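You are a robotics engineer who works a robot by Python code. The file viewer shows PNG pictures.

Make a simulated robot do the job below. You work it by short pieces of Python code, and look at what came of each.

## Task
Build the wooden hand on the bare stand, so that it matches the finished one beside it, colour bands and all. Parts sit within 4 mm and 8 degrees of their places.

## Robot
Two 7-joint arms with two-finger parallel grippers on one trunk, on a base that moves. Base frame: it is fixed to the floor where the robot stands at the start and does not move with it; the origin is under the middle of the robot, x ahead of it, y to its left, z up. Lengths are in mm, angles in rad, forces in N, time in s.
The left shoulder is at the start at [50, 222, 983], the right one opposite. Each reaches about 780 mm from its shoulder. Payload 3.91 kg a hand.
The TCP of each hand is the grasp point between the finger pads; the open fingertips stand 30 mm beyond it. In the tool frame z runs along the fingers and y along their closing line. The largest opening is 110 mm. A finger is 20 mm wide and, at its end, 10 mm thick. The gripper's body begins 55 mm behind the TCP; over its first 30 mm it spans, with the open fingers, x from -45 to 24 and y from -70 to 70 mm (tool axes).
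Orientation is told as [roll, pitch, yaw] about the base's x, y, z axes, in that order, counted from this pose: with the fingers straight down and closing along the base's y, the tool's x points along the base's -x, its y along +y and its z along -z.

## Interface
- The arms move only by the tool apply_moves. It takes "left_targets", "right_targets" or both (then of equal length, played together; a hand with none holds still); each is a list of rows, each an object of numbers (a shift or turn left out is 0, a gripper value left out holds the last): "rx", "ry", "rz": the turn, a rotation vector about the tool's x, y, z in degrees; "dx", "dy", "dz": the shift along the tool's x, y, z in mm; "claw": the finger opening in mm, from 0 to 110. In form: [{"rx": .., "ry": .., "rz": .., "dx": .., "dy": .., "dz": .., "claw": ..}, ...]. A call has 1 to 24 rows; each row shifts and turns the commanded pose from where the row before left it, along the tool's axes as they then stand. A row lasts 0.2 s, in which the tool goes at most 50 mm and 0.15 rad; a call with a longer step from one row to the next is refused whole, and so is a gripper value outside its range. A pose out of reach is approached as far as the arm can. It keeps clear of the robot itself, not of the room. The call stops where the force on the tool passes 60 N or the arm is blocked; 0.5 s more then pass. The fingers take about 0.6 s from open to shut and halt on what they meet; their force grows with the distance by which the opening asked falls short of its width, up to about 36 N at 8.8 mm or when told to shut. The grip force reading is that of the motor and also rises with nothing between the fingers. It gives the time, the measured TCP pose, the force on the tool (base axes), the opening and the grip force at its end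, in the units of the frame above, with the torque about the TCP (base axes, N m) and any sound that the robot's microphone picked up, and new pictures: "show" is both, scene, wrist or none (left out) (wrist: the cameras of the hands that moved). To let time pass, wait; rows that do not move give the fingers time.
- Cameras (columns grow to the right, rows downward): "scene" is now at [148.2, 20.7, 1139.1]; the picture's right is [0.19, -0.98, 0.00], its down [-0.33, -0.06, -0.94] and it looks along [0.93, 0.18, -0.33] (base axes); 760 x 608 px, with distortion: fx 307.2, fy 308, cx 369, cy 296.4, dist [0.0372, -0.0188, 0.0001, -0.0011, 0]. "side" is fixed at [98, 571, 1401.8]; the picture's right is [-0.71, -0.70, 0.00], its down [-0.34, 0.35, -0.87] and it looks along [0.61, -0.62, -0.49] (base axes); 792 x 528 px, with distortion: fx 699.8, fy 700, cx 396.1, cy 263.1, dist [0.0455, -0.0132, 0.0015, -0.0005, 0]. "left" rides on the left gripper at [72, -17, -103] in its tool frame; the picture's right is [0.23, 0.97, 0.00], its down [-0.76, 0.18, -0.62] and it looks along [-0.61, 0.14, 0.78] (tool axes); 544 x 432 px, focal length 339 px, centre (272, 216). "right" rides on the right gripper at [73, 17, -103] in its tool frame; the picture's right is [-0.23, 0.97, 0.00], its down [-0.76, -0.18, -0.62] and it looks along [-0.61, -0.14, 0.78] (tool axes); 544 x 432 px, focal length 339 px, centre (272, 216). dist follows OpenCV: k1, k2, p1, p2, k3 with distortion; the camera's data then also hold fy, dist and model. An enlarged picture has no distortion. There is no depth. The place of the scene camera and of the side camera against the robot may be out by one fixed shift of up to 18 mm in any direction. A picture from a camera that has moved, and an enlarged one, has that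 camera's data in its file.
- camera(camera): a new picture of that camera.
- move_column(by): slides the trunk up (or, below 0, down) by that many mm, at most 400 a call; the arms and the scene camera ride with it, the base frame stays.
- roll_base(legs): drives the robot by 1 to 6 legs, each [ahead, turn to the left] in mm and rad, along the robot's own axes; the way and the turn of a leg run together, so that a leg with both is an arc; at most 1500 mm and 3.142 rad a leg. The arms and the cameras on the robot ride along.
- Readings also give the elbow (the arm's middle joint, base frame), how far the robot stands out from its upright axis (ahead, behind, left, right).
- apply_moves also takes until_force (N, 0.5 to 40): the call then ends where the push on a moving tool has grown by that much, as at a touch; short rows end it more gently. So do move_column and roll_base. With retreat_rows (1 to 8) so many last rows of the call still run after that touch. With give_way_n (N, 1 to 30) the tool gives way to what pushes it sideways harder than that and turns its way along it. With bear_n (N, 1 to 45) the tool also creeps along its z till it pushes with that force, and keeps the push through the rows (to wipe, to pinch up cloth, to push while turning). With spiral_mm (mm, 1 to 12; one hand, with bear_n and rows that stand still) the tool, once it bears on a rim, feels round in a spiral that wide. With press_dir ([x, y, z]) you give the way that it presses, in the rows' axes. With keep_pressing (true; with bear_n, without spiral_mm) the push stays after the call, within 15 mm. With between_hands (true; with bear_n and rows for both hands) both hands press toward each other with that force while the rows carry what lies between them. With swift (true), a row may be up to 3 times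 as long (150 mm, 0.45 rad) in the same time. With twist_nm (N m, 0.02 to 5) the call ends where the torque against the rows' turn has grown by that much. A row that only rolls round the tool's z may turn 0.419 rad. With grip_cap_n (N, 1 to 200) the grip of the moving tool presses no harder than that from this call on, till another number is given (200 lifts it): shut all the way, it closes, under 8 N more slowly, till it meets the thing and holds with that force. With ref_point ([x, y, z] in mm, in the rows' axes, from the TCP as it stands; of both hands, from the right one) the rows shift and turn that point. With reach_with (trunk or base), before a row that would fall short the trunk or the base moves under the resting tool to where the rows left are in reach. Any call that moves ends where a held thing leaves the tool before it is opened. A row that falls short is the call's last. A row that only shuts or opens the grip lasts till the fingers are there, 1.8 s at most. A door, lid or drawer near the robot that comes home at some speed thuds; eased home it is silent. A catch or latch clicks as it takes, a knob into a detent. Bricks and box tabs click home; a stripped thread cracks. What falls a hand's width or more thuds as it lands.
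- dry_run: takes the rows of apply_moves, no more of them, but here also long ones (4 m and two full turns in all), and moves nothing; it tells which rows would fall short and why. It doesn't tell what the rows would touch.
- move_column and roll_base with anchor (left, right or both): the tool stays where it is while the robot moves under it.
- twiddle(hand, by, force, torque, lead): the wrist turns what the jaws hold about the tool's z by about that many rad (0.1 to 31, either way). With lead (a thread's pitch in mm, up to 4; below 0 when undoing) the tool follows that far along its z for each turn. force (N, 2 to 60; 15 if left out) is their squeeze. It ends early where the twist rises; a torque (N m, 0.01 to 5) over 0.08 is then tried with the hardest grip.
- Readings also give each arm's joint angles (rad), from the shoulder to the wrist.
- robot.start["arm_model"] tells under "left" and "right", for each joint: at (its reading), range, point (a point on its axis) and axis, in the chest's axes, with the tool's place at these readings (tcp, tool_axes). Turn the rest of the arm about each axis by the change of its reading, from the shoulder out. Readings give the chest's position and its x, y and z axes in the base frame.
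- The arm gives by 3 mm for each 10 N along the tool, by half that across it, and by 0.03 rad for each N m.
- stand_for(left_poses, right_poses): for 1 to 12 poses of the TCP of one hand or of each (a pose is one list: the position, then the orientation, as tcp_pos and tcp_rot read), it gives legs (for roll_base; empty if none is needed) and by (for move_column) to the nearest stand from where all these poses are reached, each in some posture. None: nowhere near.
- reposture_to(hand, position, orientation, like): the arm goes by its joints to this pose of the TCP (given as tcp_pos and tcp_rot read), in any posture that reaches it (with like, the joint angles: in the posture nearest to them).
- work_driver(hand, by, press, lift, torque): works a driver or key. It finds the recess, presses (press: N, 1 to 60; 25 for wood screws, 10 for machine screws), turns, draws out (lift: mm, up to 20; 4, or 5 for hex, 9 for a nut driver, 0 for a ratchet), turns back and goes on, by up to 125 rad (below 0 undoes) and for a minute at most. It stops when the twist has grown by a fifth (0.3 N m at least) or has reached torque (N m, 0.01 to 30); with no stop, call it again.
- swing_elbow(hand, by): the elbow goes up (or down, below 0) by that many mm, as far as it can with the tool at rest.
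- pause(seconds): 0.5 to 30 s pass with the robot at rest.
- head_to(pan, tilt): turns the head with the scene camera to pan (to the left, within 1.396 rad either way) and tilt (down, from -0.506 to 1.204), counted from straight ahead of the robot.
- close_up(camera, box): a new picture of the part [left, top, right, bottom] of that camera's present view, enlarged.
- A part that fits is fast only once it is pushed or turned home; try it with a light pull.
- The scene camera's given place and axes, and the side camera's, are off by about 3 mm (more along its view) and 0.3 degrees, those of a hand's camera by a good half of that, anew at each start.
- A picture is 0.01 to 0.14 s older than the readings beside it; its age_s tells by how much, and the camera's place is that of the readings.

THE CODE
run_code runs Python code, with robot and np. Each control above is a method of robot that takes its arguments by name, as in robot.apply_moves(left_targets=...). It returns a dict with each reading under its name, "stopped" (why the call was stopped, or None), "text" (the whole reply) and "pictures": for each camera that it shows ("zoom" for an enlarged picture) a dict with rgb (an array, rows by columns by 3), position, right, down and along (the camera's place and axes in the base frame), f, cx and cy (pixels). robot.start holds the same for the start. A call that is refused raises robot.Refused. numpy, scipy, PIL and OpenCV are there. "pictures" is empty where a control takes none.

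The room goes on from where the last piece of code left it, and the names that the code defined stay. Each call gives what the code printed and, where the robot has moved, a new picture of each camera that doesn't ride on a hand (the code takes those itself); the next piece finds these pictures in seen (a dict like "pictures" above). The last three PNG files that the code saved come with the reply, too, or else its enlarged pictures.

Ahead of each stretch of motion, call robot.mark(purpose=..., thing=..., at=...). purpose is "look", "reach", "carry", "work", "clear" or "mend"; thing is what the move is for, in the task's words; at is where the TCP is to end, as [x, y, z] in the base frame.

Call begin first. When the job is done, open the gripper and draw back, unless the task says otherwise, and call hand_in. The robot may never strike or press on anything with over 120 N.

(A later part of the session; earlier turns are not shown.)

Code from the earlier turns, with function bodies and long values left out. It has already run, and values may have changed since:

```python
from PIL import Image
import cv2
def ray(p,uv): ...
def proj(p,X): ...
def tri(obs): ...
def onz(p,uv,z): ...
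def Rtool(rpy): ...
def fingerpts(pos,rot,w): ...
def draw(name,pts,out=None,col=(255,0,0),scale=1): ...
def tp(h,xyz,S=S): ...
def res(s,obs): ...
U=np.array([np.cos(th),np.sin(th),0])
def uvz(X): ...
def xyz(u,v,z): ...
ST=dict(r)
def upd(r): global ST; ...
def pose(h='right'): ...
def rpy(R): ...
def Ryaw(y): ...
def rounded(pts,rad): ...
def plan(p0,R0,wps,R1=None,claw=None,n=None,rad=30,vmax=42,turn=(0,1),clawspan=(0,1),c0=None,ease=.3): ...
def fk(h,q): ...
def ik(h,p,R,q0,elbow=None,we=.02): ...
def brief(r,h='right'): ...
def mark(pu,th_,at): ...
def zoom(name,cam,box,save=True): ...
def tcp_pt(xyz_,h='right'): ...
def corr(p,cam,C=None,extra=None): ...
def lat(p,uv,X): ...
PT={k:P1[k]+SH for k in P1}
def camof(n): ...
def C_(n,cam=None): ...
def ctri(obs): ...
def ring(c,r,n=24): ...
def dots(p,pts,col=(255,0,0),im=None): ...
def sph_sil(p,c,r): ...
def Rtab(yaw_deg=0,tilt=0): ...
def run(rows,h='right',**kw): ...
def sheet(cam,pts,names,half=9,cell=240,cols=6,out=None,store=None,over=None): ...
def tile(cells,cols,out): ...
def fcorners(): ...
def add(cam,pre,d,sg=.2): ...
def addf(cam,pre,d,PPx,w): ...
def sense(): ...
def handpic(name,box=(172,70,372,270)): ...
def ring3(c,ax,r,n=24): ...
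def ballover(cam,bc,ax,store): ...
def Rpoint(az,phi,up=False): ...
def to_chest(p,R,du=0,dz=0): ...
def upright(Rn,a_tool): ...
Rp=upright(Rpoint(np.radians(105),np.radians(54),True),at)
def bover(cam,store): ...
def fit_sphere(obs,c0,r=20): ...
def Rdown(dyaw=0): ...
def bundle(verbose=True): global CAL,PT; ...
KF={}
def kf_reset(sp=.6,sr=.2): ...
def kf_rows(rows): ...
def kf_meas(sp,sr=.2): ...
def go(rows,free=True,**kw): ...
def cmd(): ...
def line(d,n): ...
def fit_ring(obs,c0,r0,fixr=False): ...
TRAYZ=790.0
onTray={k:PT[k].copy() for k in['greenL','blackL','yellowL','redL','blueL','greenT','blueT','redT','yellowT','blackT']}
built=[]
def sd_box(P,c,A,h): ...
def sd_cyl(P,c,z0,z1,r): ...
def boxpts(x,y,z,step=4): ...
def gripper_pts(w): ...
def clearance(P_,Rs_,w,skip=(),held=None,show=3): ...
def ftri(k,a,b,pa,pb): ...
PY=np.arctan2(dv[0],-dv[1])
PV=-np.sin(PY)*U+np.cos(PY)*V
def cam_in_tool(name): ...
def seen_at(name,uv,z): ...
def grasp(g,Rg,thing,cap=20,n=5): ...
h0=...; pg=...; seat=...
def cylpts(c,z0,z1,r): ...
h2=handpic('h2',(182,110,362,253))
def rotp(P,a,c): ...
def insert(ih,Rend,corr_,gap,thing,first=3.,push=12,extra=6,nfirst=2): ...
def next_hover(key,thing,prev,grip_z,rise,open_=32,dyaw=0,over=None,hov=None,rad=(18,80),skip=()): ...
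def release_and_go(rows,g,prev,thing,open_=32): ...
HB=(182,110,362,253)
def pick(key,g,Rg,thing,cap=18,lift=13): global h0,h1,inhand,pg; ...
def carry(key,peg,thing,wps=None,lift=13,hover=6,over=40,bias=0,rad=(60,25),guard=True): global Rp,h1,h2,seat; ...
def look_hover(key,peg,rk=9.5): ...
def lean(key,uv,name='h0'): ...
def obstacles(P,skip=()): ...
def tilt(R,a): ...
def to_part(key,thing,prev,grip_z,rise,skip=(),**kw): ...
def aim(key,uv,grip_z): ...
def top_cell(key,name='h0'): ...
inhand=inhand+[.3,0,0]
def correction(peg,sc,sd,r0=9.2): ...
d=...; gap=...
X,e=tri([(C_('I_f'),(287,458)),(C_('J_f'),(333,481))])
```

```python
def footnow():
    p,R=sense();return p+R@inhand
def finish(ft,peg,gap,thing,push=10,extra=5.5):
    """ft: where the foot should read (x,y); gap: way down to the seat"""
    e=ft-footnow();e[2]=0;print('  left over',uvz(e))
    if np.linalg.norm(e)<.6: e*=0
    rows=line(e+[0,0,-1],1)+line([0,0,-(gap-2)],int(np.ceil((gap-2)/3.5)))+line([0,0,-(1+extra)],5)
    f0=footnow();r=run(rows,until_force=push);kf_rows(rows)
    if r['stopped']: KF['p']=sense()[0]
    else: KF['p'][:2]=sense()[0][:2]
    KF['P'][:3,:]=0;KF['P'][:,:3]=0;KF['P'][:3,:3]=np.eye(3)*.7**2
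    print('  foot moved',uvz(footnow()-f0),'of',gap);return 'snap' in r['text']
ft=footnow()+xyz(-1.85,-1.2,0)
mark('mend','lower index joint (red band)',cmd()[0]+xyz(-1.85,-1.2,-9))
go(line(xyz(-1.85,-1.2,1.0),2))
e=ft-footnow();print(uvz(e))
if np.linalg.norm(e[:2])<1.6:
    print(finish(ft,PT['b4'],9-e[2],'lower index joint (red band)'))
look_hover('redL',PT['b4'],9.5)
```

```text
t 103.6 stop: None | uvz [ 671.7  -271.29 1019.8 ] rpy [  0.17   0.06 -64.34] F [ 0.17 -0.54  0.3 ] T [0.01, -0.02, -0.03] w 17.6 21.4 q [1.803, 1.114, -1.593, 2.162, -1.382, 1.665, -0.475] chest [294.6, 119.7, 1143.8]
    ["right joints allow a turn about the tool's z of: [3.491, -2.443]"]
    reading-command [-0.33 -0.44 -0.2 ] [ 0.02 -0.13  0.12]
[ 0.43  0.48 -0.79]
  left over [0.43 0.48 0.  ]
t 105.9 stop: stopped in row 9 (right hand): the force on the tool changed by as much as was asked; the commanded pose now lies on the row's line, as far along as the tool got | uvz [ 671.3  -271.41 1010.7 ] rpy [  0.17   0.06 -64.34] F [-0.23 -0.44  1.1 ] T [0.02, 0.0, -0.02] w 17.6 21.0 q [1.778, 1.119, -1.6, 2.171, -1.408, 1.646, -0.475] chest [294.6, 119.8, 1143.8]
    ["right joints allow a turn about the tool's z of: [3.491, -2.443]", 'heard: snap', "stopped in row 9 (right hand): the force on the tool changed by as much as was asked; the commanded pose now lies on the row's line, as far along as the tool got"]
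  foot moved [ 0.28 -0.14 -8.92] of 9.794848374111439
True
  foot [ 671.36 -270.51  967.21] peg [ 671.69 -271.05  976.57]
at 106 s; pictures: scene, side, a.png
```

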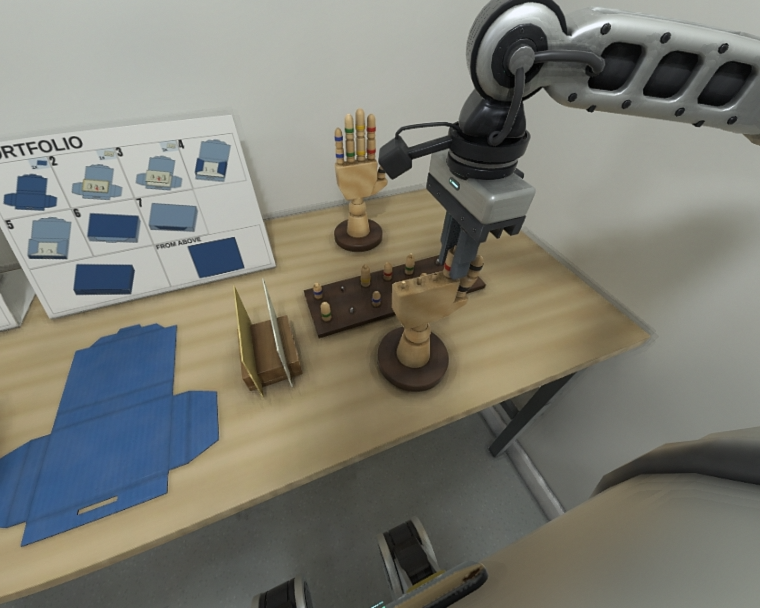

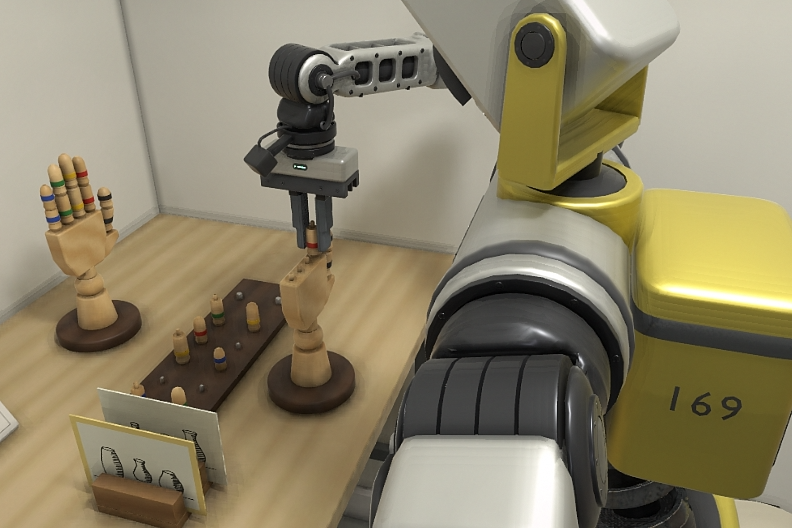

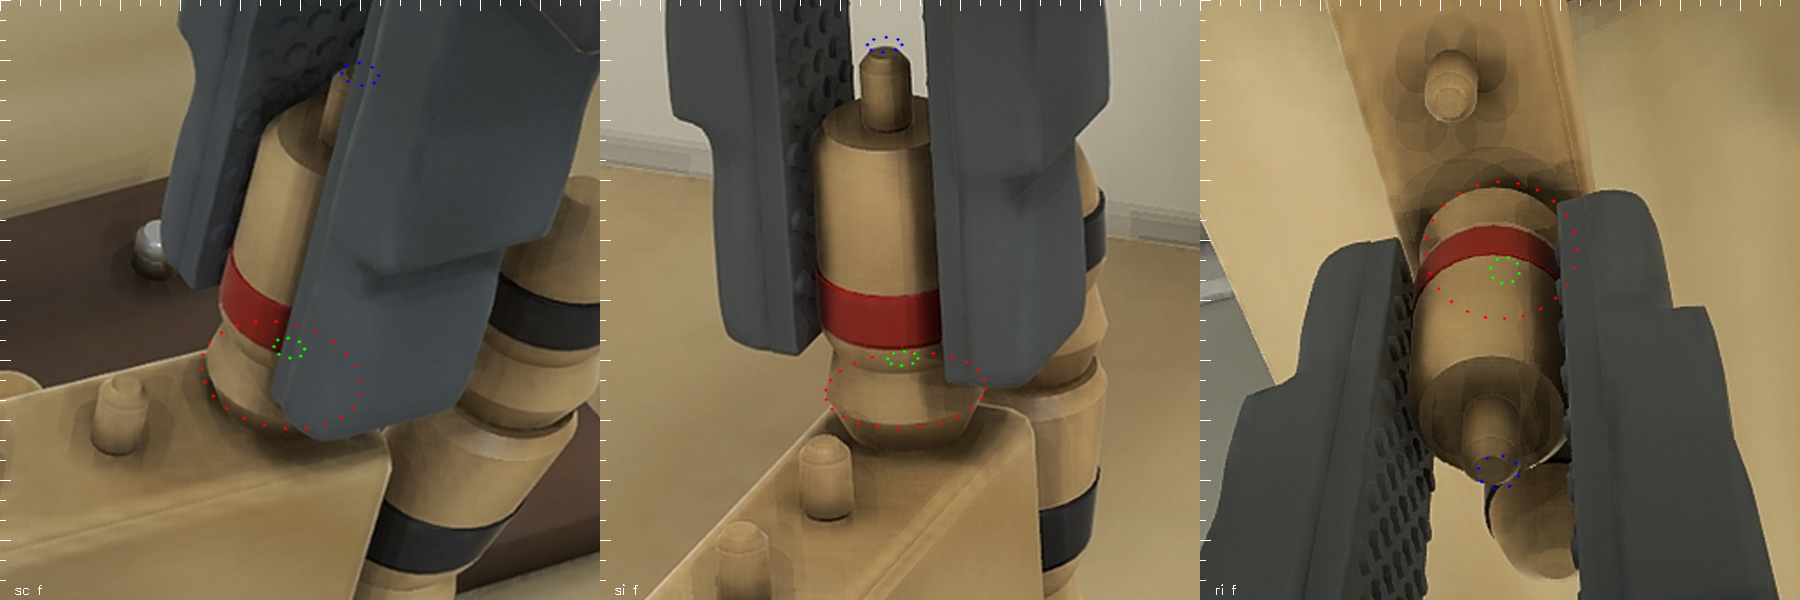

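```python
def add_built(key,peg):
    H=PT[key][2]-TRAYZ;f=peg-[0,0,9]
    if key.endswith('L'):
        built.append((key,f,f[2]+H-9,9.6));built.append((key+'peg',f,f[2]+H,3));PT['t_'+key[:-1]]=f+[0,0,H]
    else: built.append((key,f,f[2]+H,9.6))
def look_tray(key,pegs):
    tile(sheet('right',[PT[key]],['top'],store='Or_')+sheet('scene',[PT[k] for k in pegs],pegs,store='O_')+sheet('side',[PT[k] for k in pegs],pegs,store='Os_'),1+2*len(pegs),'a.png')
add_built('redL',PT['b4'])
g,Rg=to_part('yellowL','lower middle joint (yellow band)','lower index joint (red band)',13,72)
look_tray('yellowL',['t_red','b3'])
```

```text
t 106.2 stop: None | uvz [ 671.21 -271.36 1010.6 ] rpy [  0.17   0.06 -64.34] F [0.41 0.13 0.6 ] T [0.01, -0.05, 0.0] w 32.4 0.2 q [1.778, 1.119, -1.6, 2.171, -1.408, 1.646, -0.475] chest [294.6, 119.7, 1143.8]
    ["right joints allow a turn about the tool's z of: [3.491, -2.443]"]
15 every row is in reach
  clearance [('redL', (5.9, 0)), ('yellowL', (10.8, 14)), ('redLpeg', (12.5, 0))]
t 109.7 stop: None | uvz [ 862.51 -222.44  885.5 ] rpy [ -0.11   0.11 -62.17] F [-0.22  0.   -0.1 ] T [0.0, -0.02, -0.03] w 32.4 0.1 q [1.497, 0.543, -1.689, 1.234, -1.576, 1.403, -0.878] chest [295.9, 120.2, 1143.6]
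    ["right joints allow a turn about the tool's z of: [3.84, -2.094]"]
    reading-command [ 0.34  0.96 -1.32] [0.09 0.07 0.08]
  elbow [ 630.26 -388.71 1122.2 ]
at 110 s; pictures: scene, side, a.png
```

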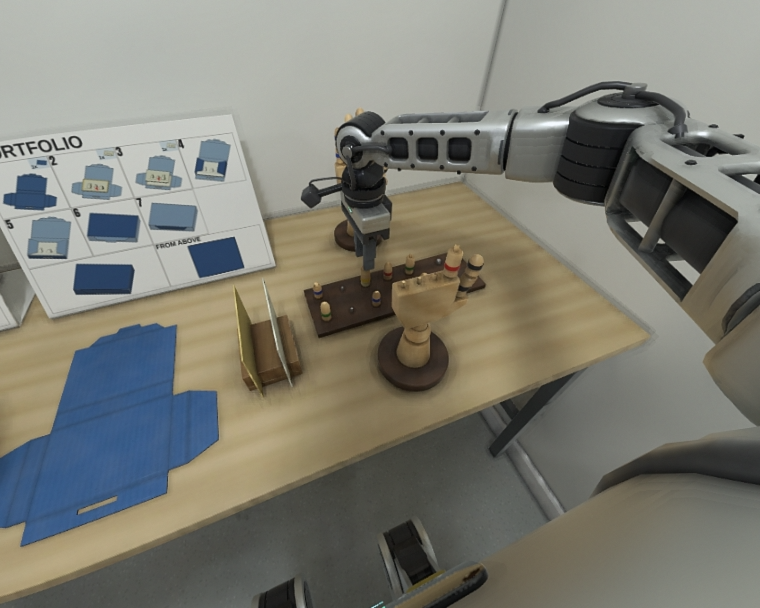

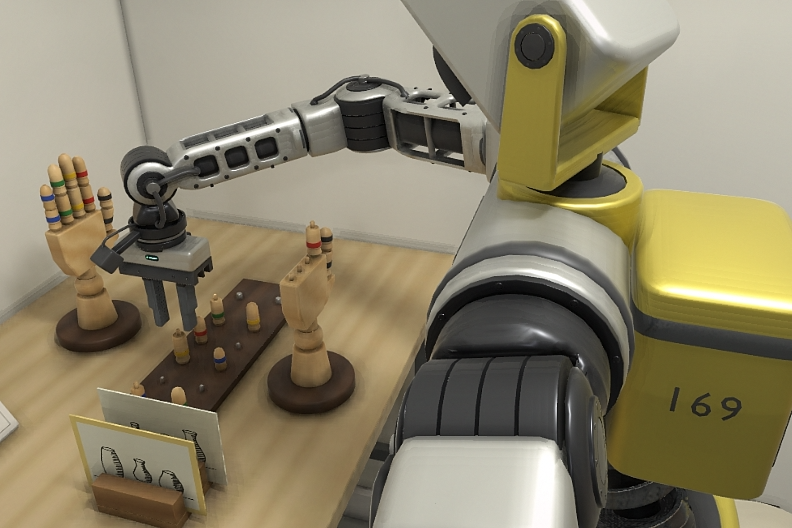

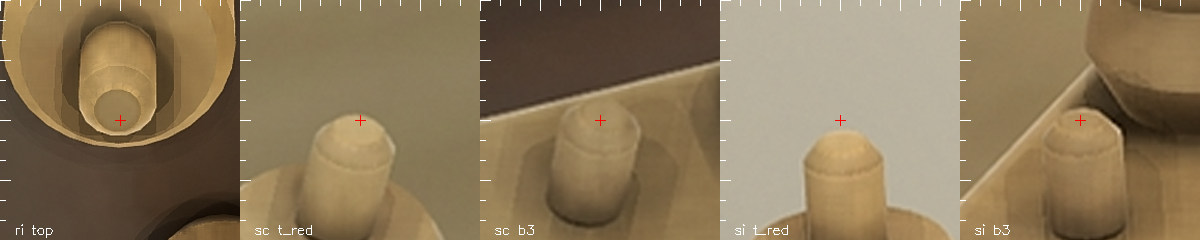

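```python
TRAYZ=791.6
PT['t_red']=ftri('t_red',(357,133),(842,142),'O_','Os_')
def top_cell(key,name='h0',rk=9.5):
    H=PT[key][2]-TRAYZ;c=cam_in_tool(name);im=dots(c,ring(inhand-[0,.7,H],1.8,8),(0,0,255));dots(c,ring(inhand-[0,.7,4.9],rk,30),(255,0,0),im)
    Image.fromarray(cv2.resize(im[:380,110:420],None,fx=2,fy=2,interpolation=cv2.INTER_CUBIC)).save('b.png')
g=aim('yellowL',(117,110),12)
pick('yellowL',g,Rg,'lower middle joint (yellow band)',cap=26);top_cell('yellowL')
```

```text
t_red [ 671.96 -271.42 1016.64] [0.24, 0.24]
  hand cam [ 862.38 -223.09  846.72] fixed [ 861.93 -223.53  846.72]
t 111.0 stop: None | uvz [ 862.19 -222.61  831.9 ] rpy [ -0.11   0.11 -62.17] F [ 0.61  1.37 -0.4 ] T [0.01, -0.03, 0.05] w 32.4 0.0 q [1.408, 0.51, -1.71, 1.168, -1.616, 1.314, -0.899] chest [295.9, 120.3, 1143.6]
    ["right joints allow a turn about the tool's z of: [3.84, -2.094]"]
    reading-command [ 0.24  0.9  -1.46] [0.15 0.11 0.1 ]
  err [ 0.24  0.9  -1.46]
t 112.2 stop: None | uvz [ 862.46 -222.75  831.8 ] rpy [ -0.11   0.11 -62.17] F [-0.09  0.05  0.4 ] T [-0.01, 0.0, -0.01] w 18.3 21.6 q [1.407, 0.51, -1.71, 1.166, -1.616, 1.312, -0.901] chest [295.9, 120.2, 1143.6]
    ["right joints allow a turn about the tool's z of: [3.84, -2.094]"]
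  foot in hand [-0.9  -0.4  40.42]
at 112 s; pictures: scene, side, b.png
```

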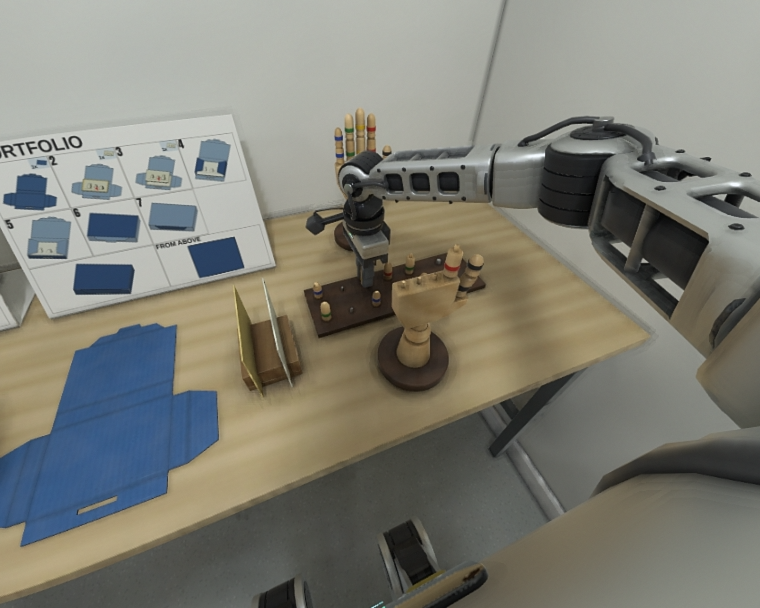

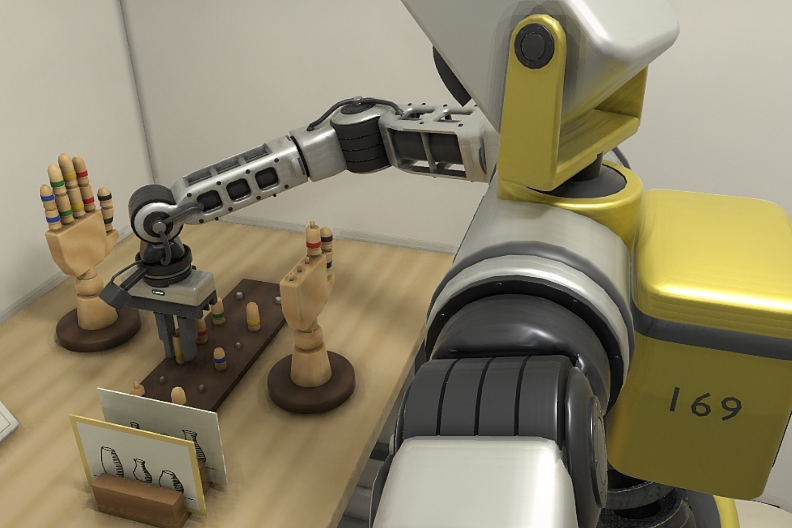

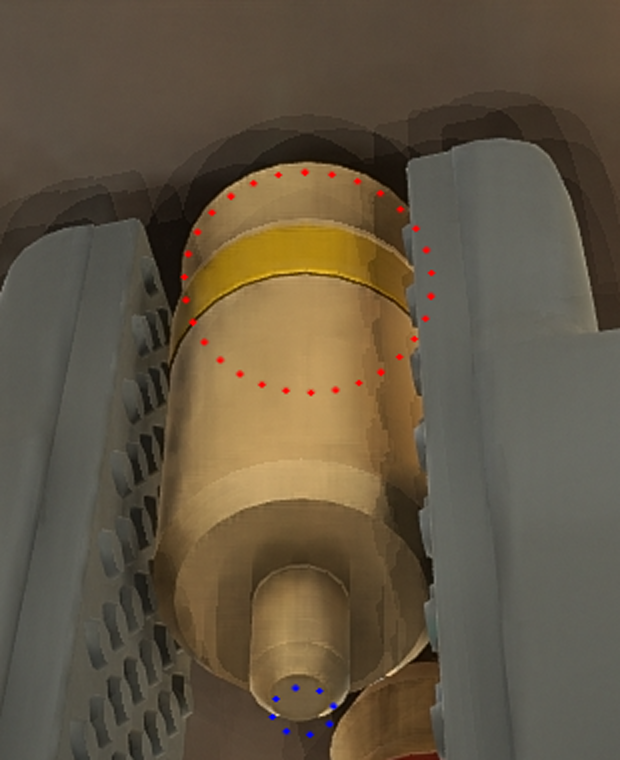

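```python
def look_hover(key,peg,rk=9.5):
    p,R=sense();foot=p+R@inhand;top=foot-R[:,2]*(PT[key][2]-TRAYZ)
    ov=[(ring(foot+[0,0,4.9],rk),(255,0,0)),(ring(top,1.8,8),(0,0,255)),(ring(peg-[0,0,9],3,12),(0,255,0))]
    c=foot+[0,0,1]
    cells=sum([sheet(cam,[c],['f'],half=17,cell=544,store=s,over=ov) for cam,s in(('scene','I_'),('side','J_'))],[])
    cells+=sheet('side',[(top+foot)/2],['g'],half=40,cell=544,store='J_',over=ov)
    tile(cells,3,'a.png');print('  foot',uvz(foot),'peg',uvz(peg),'rpy',np.degrees(ST['right_tcp_rot']))
if carry('yellowL',PT['b3'],'lower middle joint (yellow band)',over=48,hover=4,bias=.6,rad=(60,20)): look_hover('yellowL',PT['b3'])
```

```text
t 113.3 stop: None | uvz [ 862.33 -222.34  845.7 ] rpy [ -0.11   0.11 -62.17] F [-0.51 -0.75 -0.7 ] T [-0.03, 0.03, 0.0] w 18.3 20.9 q [1.429, 0.517, -1.703, 1.185, -1.609, 1.337, -0.892] chest [295.9, 120.3, 1143.6]
    ["right joints allow a turn about the tool's z of: [3.84, -2.094]"]
    reading-command [ 0.12  0.6  -0.64] [0.03 0.09 0.04]
17 every row is in reach
  clearance [('redL', (3.5, 16)), ('pegs', (6.5, 16)), ('redLpeg', (10.1, 16))]
t 116.9 stop: None | uvz [ 669.56 -248.11 1021.2 ] rpy [ -0.23   0.   -64.57] F [ 0.64  0.57 -0.9 ] T [0.04, -0.01, -0.01] w 18.3 21.8 q [1.794, 1.037, -1.574, 2.162, -1.368, 1.665, -0.394] chest [295.9, 120.2, 1143.4]
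    ["right joints allow a turn about the tool's z of: [3.316, -2.618]"]
    reading-command [-2.74 -0.06  0.09] [-0.04  0.2  -0.13]
  err [-2.71  0.54 13.09]
  foot [ 669.69 -248.5   980.71] peg [ 672.55 -249.01  976.61] rpy [ -0.23   0.   -64.57]
at 117 s; pictures: scene, side, b.png, a.png
```

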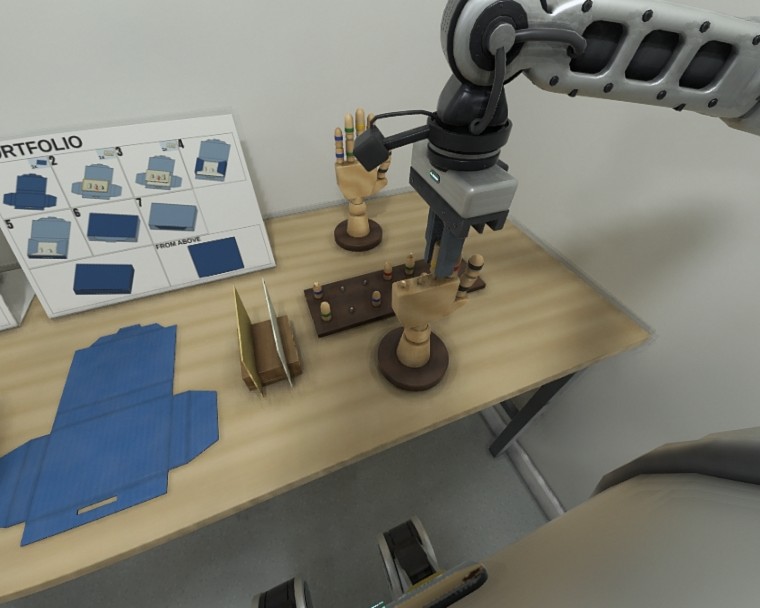

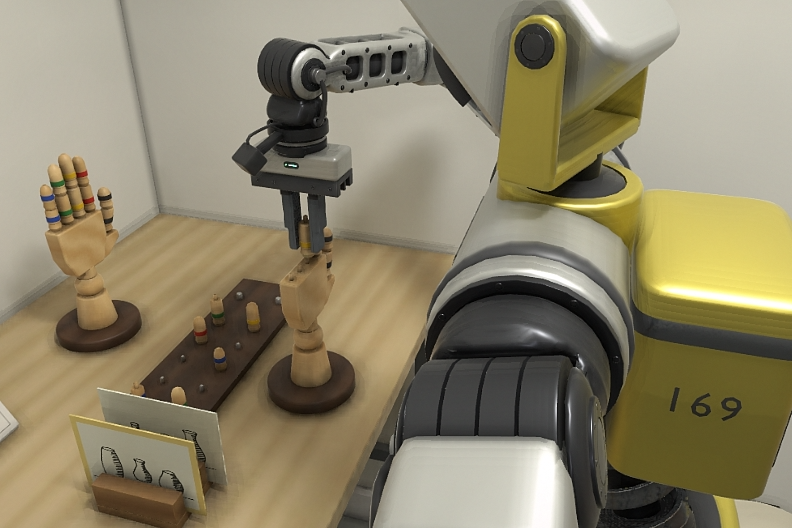

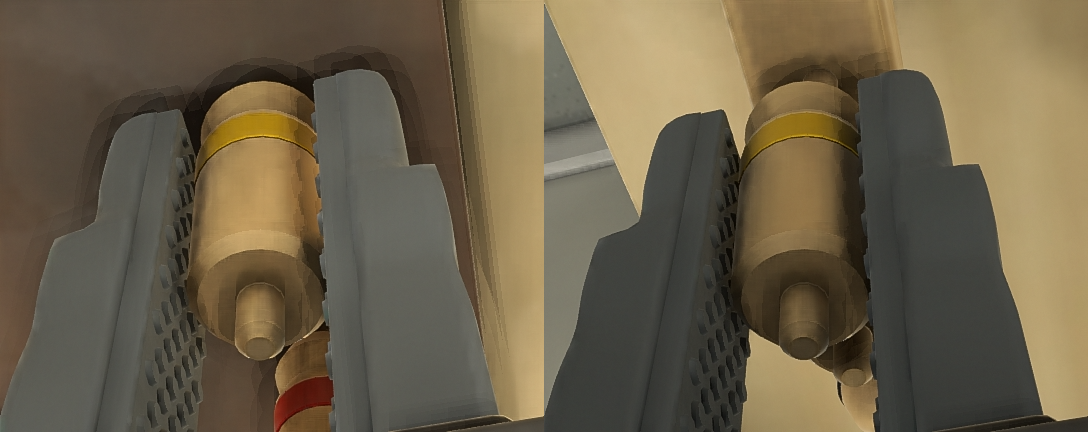

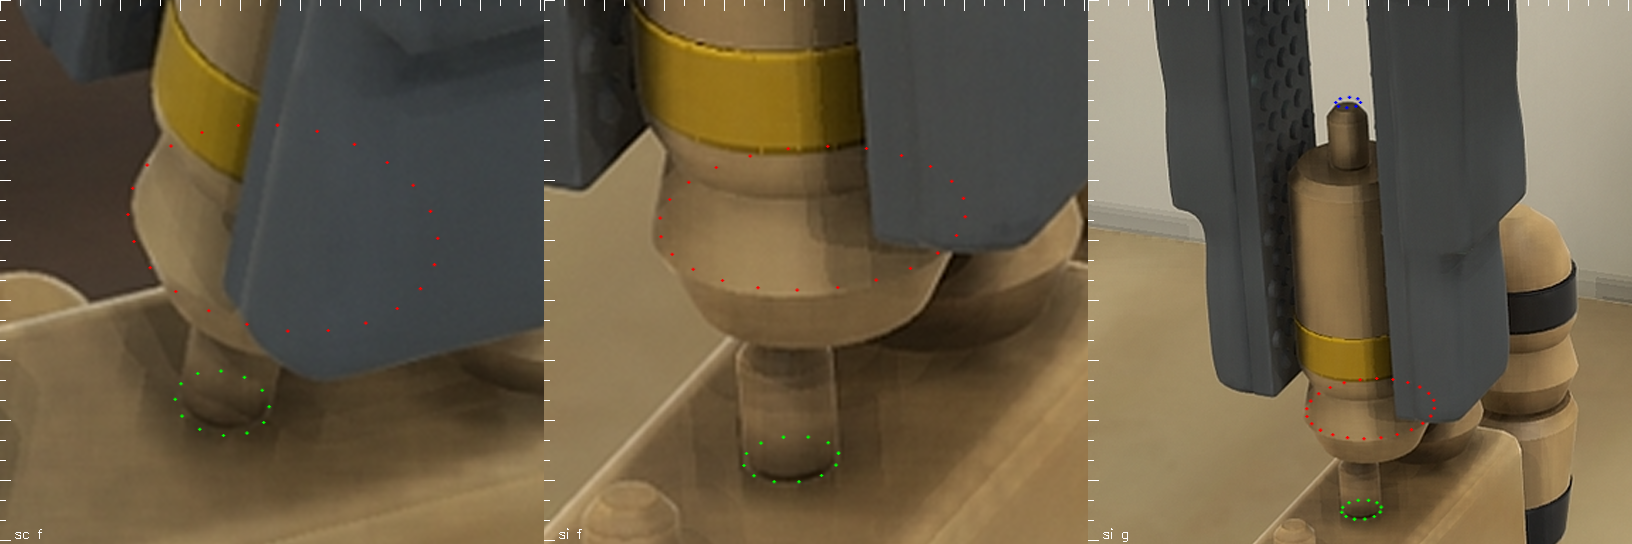

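```python
def settle_and_push(key,peg,thing,off=(0,0),frac=.65):
    """off: where the pictures put the foot against the reading (u,v)"""
    ft=peg-xyz(off[0],off[1],0);e=ft-footnow();mark('carry',thing,cmd()[0]+e-[0,0,9])
    if np.linalg.norm(e[:2])>.7:
        dz=min(0,e[2]+2.0);go(line(np.r_[frac*e[:2],dz],2));e=ft-footnow();print('  now',uvz(e))
    if np.linalg.norm(e[:2])>1.9: print('NOT PUSHED');return False
    ok=finish(ft,peg,9-e[2],thing);print('snap' if ok else 'NO SNAP')
    p,R=sense();foot=p+R@inhand;print('  foot-peg',uvz(foot-peg))
    c=peg+[0,0,12];tile(sheet('scene',[c],['f'],half=45,cell=500)+sheet('side',[c],['f'],half=45,cell=500),2,'a.png');return ok
ok=settle_and_push('yellowL',PT['b3'],'lower middle joint (yellow band)',off=(.2,0))
```

```text
t 117.6 stop: None | uvz [ 674.42 -248.98 1019.5 ] rpy [ -0.23   0.   -64.57] F [ 0.44 -0.23 -0.2 ] T [-0.03, -0.02, 0.02] w 18.3 21.1 q [1.789, 1.033, -1.578, 2.152, -1.375, 1.662, -0.4] chest [295.9, 120.2, 1143.4]
    ["right joints allow a turn about the tool's z of: [3.316, -2.618]"]
    reading-command [-0.21 -0.53  0.55] [-0.05  0.24 -0.14]
  now [-1.29  0.26 -2.48]
  left over [-1.29  0.26  0.  ]
t 119.8 stop: stopped in row 8 (right hand): the force on the tool changed by as much as was asked; the commanded pose now lies on the row's line, as far along as the tool got | uvz [ 672.97 -247.65 1010.  ] rpy [ -0.34   0.11 -64.57] F [-3.16  0.87  0.9 ] T [0.03, 0.02, 0.01] w 18.3 21.6 q [1.765, 1.037, -1.587, 2.159, -1.4, 1.642, -0.4] chest [295.6, 120.2, 1143.3]
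    ["right joints allow a turn about the tool's z of: [3.316, -2.618]", 'heard: snap', "stopped in row 8 (right hand): the force on the tool changed by as much as was asked; the commanded pose now lies on the row's line, as far along as the tool got"]
  foot moved [ -1.23   0.94 -10.06] of 11.477533577151348
snap
  foot-peg [-0.14  0.68 -7.58]
at 120 s; pictures: scene, side, a.png
```

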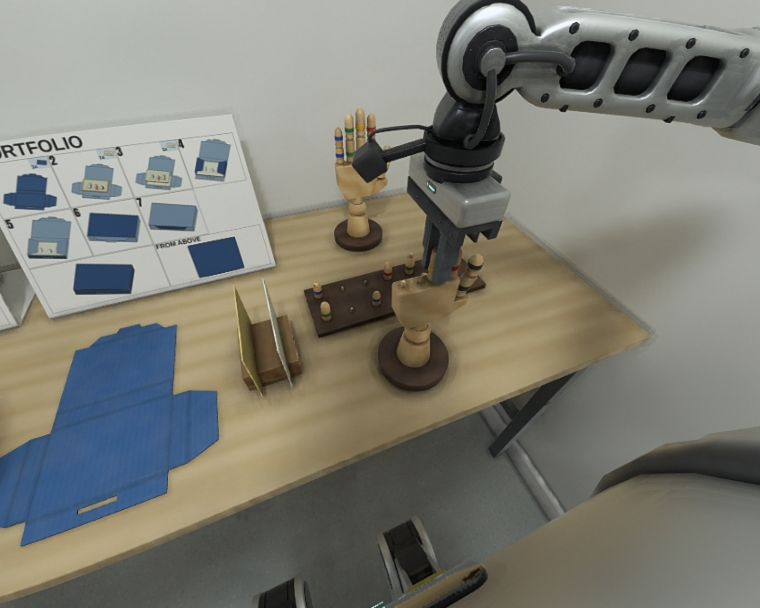

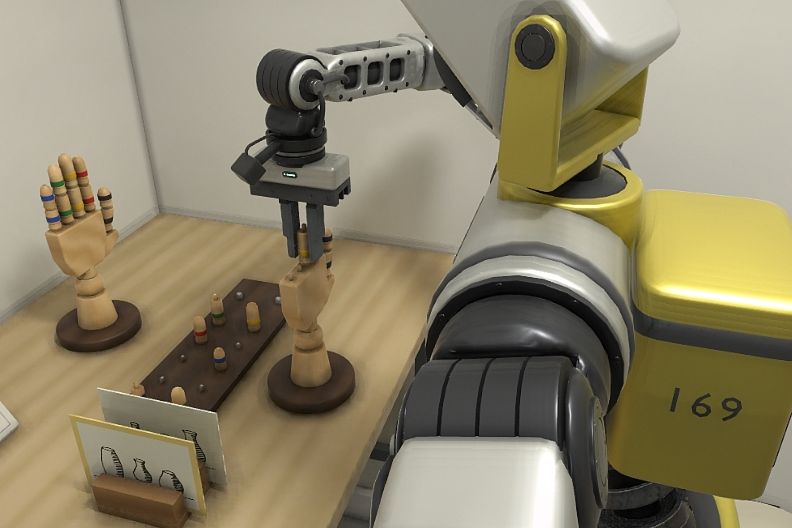

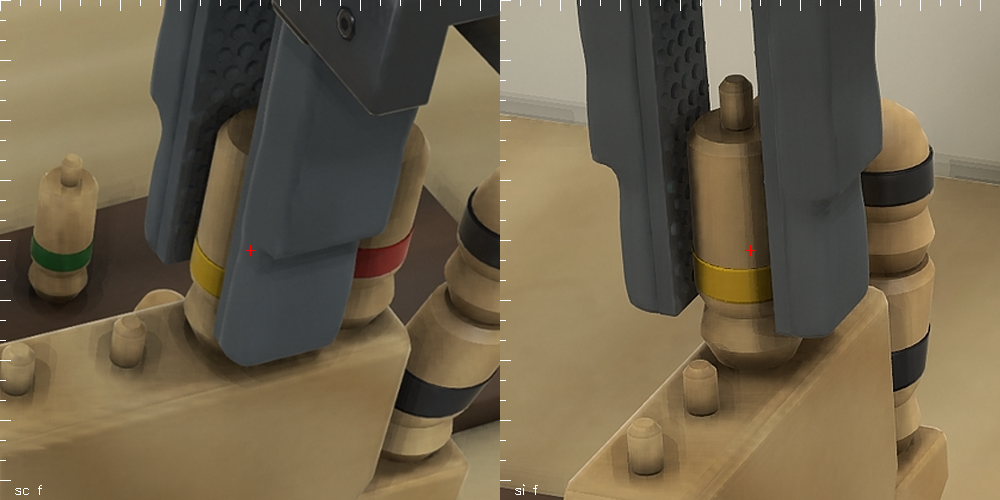

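```python
_plan=plan
def plan(p0,R0,wps,R1=None,tail=0,**kw):
    if not tail: return _plan(p0,R0,wps,R1,**kw)
    wps=[np.array(w,float) for w in wps];end=wps[-1].copy();wps[-1]=end+[0,0,tail]
    rows,P_,Rs_=_plan(p0,R0,wps,R1,**kw);R=Rs_[-1];P_=list(P_);Rs_=list(Rs_)
    for f in(.45,.35,.2):
        v=R.T@np.array([0,0,-tail*f]);rows.append(dict(dx=float(v[0]),dy=float(v[1]),dz=float(v[2])));P_.append(P_[-1]-[0,0,tail*f]);Rs_.append(R)
    return rows,np.array(P_),Rs_
def go(rows,free=True,**kw):
    r=run(rows,**kw)
    if r['stopped']:
        KF['p']=sense()[0];KF['P'][:3,:]=0;KF['P'][:,:3]=0;KF['P'][:3,:3]=np.eye(3)*.7**2
    else:
        d=kf_rows(rows)
        if free and d>.5:
            y=kf_meas(1.6 if d>100 else .8);print('    reading-command',uvz(y[:3]),np.degrees(uvz(y[3:])))
    return r
def carry(key,peg,thing,wps=None,lift=12,hover=4,over=40,bias=0,rad=(60,20)):
    global seat,Rp,h2
    Rp=Rdown(np.degrees(PY));seat=peg-[0,0,9]-Rp@inhand
    H=PT[key][2]-TRAYZ;held=cylpts(inhand,inhand[2]-H,inhand[2],9.6)
    mark('carry',thing,seat)
    if lift:
        r=go(line([0,0,lift],3),until_force=6)
        if r['stopped']: return False
    p,R=cmd();hv=seat+[0,0,9+hover]+bias*PV
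    wps=wps or [np.r_[p[:2],seat[2]+over-10],seat+[0,0,over+9]+2*bias*PV]
    rows,P_,Rs_=plan(p,R,list(wps)+[hv],Rp,rad=list(rad),vmax=38,tail=7)
    t=robot.dry_run(right_targets=rows)['text'];print(len(rows),t)
    if clearance(P_,Rs_,ST['right_grip_width'],held=held)<1.5 or 'every row is in reach' not in t: print('NOT MOVED');return False
    r=go(rows);h2=handpic('h2',HB);Image.fromarray(np.hstack([h0['rgb'],h2['rgb']])).save('b.png')
    print('  err',uvz(sense()[0]-seat));return not r['stopped']
add_built('yellowL',PT['b3'])
g,Rg=to_part('greenL','lower ring joint (green band)','lower middle joint (yellow band)',12,76)
look_tray('greenL',['t_yellow','b2'])
```

```text
t 120.4 stop: None | uvz [ 674.58 -248.04 1009.7 ] rpy [  0.29  -0.11 -64.57] F [-0.01 -0.67  0.2 ] T [0.03, -0.03, -0.02] w 32.1 0.0 q [1.765, 1.037, -1.587, 2.162, -1.408, 1.641, -0.398] chest [295.9, 120.2, 1143.4]
    ["right joints allow a turn about the tool's z of: [3.316, -2.618]"]
16 every row is in reach
  clearance [('yellowL', (4.9, 0)), ('redL', (9.9, 0)), ('greenL', (10.8, 15))]
t 124.1 stop: None | uvz [ 860.48 -322.77  881.2 ] rpy [  0.06   0.06 -61.99] F [1.23 1.05 0.6 ] T [-0.01, -0.03, -0.02] w 32.1 0.1 q [1.475, 0.735, -1.662, 1.218, -1.585, 1.4, -1.086] chest [295.8, 120.1, 1145.1]
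    ["right joints allow a turn about the tool's z of: [4.014, -1.92]"]
    reading-command [-0.99 -0.1  -1.75] [-0.04 -0.1   0.18]
  elbow [ 599.79 -440.7  1124.3 ]
at 124 s; pictures: scene, side, a.png
```

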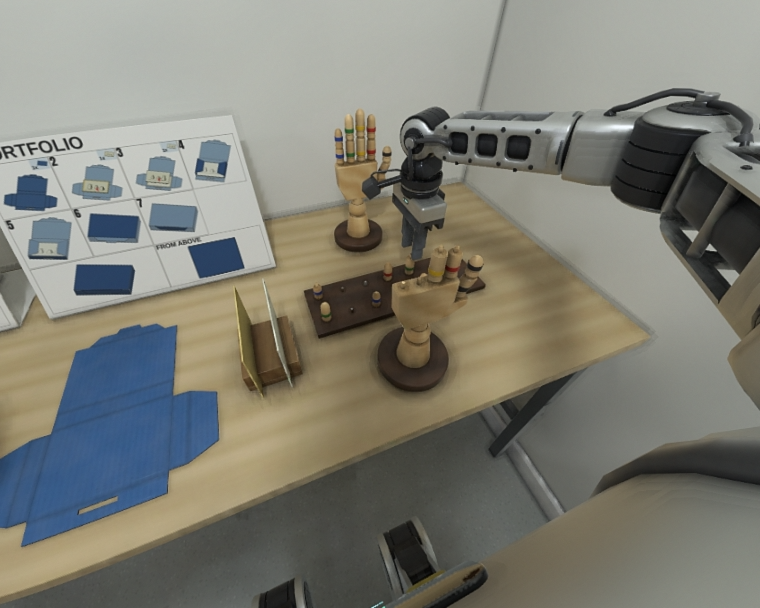

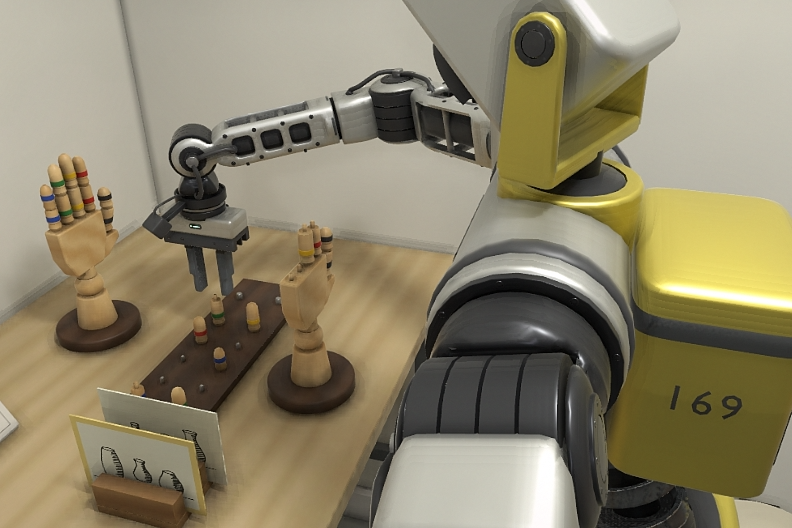

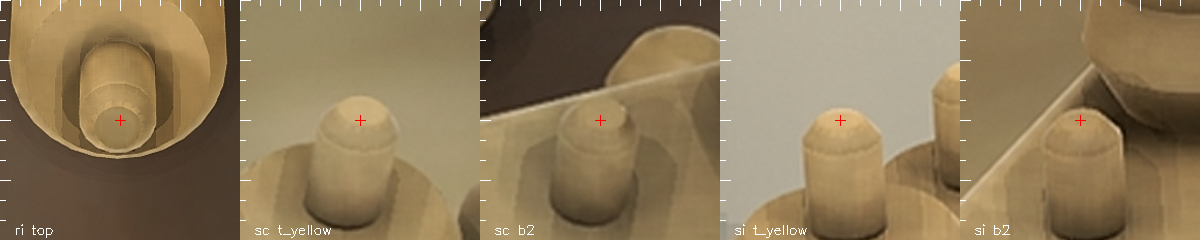

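```python
PT['t_yellow']=ftri('t_yellow',(360,116),(840,119),'O_','Os_')
g=aim('greenL',(118,129),12)
if pick('greenL',g,Rg,'lower ring joint (green band)',cap=26):
    top_cell('greenL');import shutil;shutil.copy('b.png','c.png')
    if carry('greenL',PT['b2'],'lower ring joint (green band)',over=52,bias=.4): look_hover('greenL',PT['b2'],9.0)
```

```text
t_yellow [ 672.62 -249.03 1022.9 ] [0.12, 0.12]
  hand cam [ 861.5  -323.43  843.73] fixed [ 861.31 -323.25  843.73]
t 125.4 stop: None | uvz [ 858.57 -322.1   833.6 ] rpy [  0.06   0.06 -61.99] F [ 0.43 -0.9   0.1 ] T [0.04, 0.0, 0.03] w 32.1 0.0 q [1.388, 0.707, -1.677, 1.166, -1.613, 1.307, -1.1] chest [295.8, 120.1, 1145.1]
    ["right joints allow a turn about the tool's z of: [4.014, -1.92]"]
    reading-command [-2.39  1.42  0.21] [ 0.03 -0.06  0.17]
  err [-2.39  1.42  0.21]
at 125 s; pictures: scene, side
```

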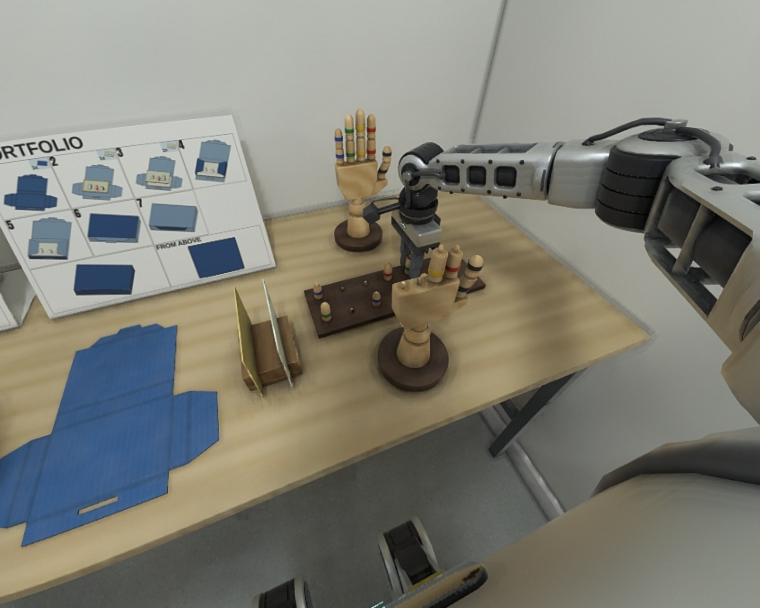

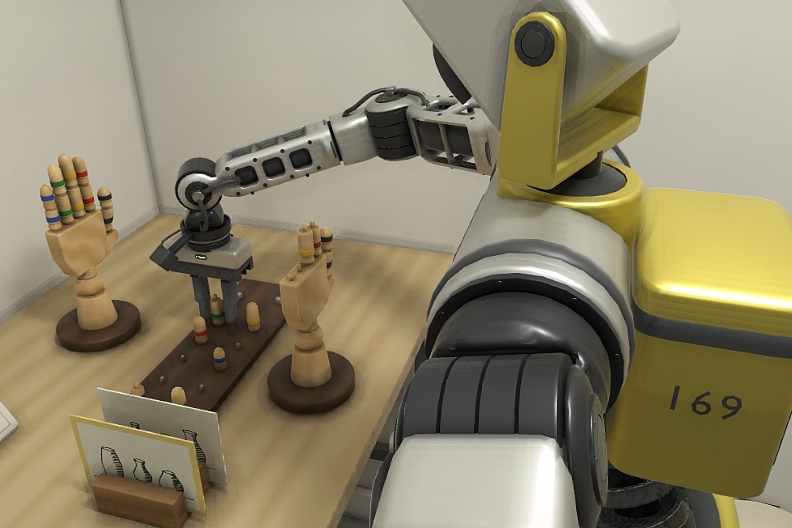

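```python
def close_on(key,g,thing,cap=26):
    global h0,inhand,pg
    e=g-sense()[0];e[2]=0
    if abs(e@U)>1.2:
        rows=line(.6*e,2)
        for w,c in zip(rows,(28,25)): w['claw']=c
        go(rows);e=g-sense()[0];print('  now',uvz(e))
        if abs(e@U)>1.6: return False
    go([dict(claw=0),dict()],grip_cap_n=cap)
    pg,R_=sense();h0=handpic('h0',HB)
    inhand=R_.T@(np.r_[g[:2],TRAYZ]-pg);print('  foot in hand',inhand);inhand[1]=0
    onTray.pop(key,None);return True
def pick(key,g,Rg,thing,cap=26):
    p,R=cmd();rows,P_,Rs_=plan(p,R,[g+[0,0,.6*(p[2]-g[2])],g],Rg,n=4,rad=10,turn=(0,.6),tail=5)
    mark('reach',thing,g);r=go(rows);print('  err',uvz(sense()[0]-g))
    return (not r['stopped']) and close_on(key,g,thing,cap)
import shutil
if close_on('greenL',g,'lower ring joint (green band)'):
    top_cell('greenL',rk=9);shutil.copy('b.png','c.png')
    if carry('greenL',PT['b2'],'lower ring joint (green band)',over=52,bias=.4): look_hover('greenL',PT['b2'],9.0)
```

```text
t 126.3 stop: None | uvz [ 860.07 -322.9   833.2 ] rpy [  0.06   0.06 -61.99] F [-0.04  0.14  0.2 ] T [0.02, -0.01, 0.01] w 25.1 0.1 q [1.388, 0.707, -1.677, 1.161, -1.613, 1.307, -1.105] chest [295.8, 120.1, 1145.1]
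    ["right joints allow a turn about the tool's z of: [4.014, -1.745]"]
    reading-command [-1.68  0.52  0.08] [-0.02 -0.11  0.19]
  now [ 1.24 -0.3  -0.13]
t 127.5 stop: None | uvz [ 861.19 -325.29  833.6 ] rpy [  0.06   0.11 -61.99] F [ 2.4  -0.59  0.  ] T [0.03, -0.09, -0.03] w 17.2 21.8 q [1.386, 0.703, -1.674, 1.152, -1.609, 1.309, -1.112] chest [296.0, 120.2, 1145.1]
    ["right joints allow a turn about the tool's z of: [4.014, -1.745]"]
  foot in hand [ 1.23  0.34 42.03]
t 128.6 stop: None | uvz [ 861.98 -323.79  845.2 ] rpy [ -0.23   0.11 -62.05] F [0.19 0.58 0.  ] T [0.02, -0.01, 0.0] w 17.2 21.5 q [1.405, 0.709, -1.669, 1.161, -1.602, 1.335, -1.112] chest [295.8, 120.1, 1145.1]
    ["right joints allow a turn about the tool's z of: [4.014, -1.745]"]
    reading-command [-0.19 -0.25 -0.41] [0.13 0.2  0.09]
20 every row is in reach
  clearance [('yellowL', (2.9, 14)), ('pegs', (6.6, 19)), ('yellowLpeg', (8.1, 13))]
t 133.0 stop: None | uvz [ 673.29 -226.68 1022.6 ] rpy [  0.23   0.   -64.46] F [-0.05 -0.09  0.7 ] T [-0.01, 0.02, 0.02] w 17.2 21.7 q [1.763, 0.969, -1.548, 2.152, -1.382, 1.66, -0.337] chest [294.4, 120.0, 1146.2]
    ["right joints allow a turn about the tool's z of: [3.316, -2.618]"]
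    reading-command [ 0.44  1.02 -0.47] [ 0.   -0.22 -0.02]
  err [ 0.45  1.42 12.53]
  foot [ 674.05 -225.6   980.19] peg [ 673.43 -227.02  976.66] rpy [  0.23   0.   -64.46]
at 133 s; pictures: scene, side, c.png, b.png, a.png
```

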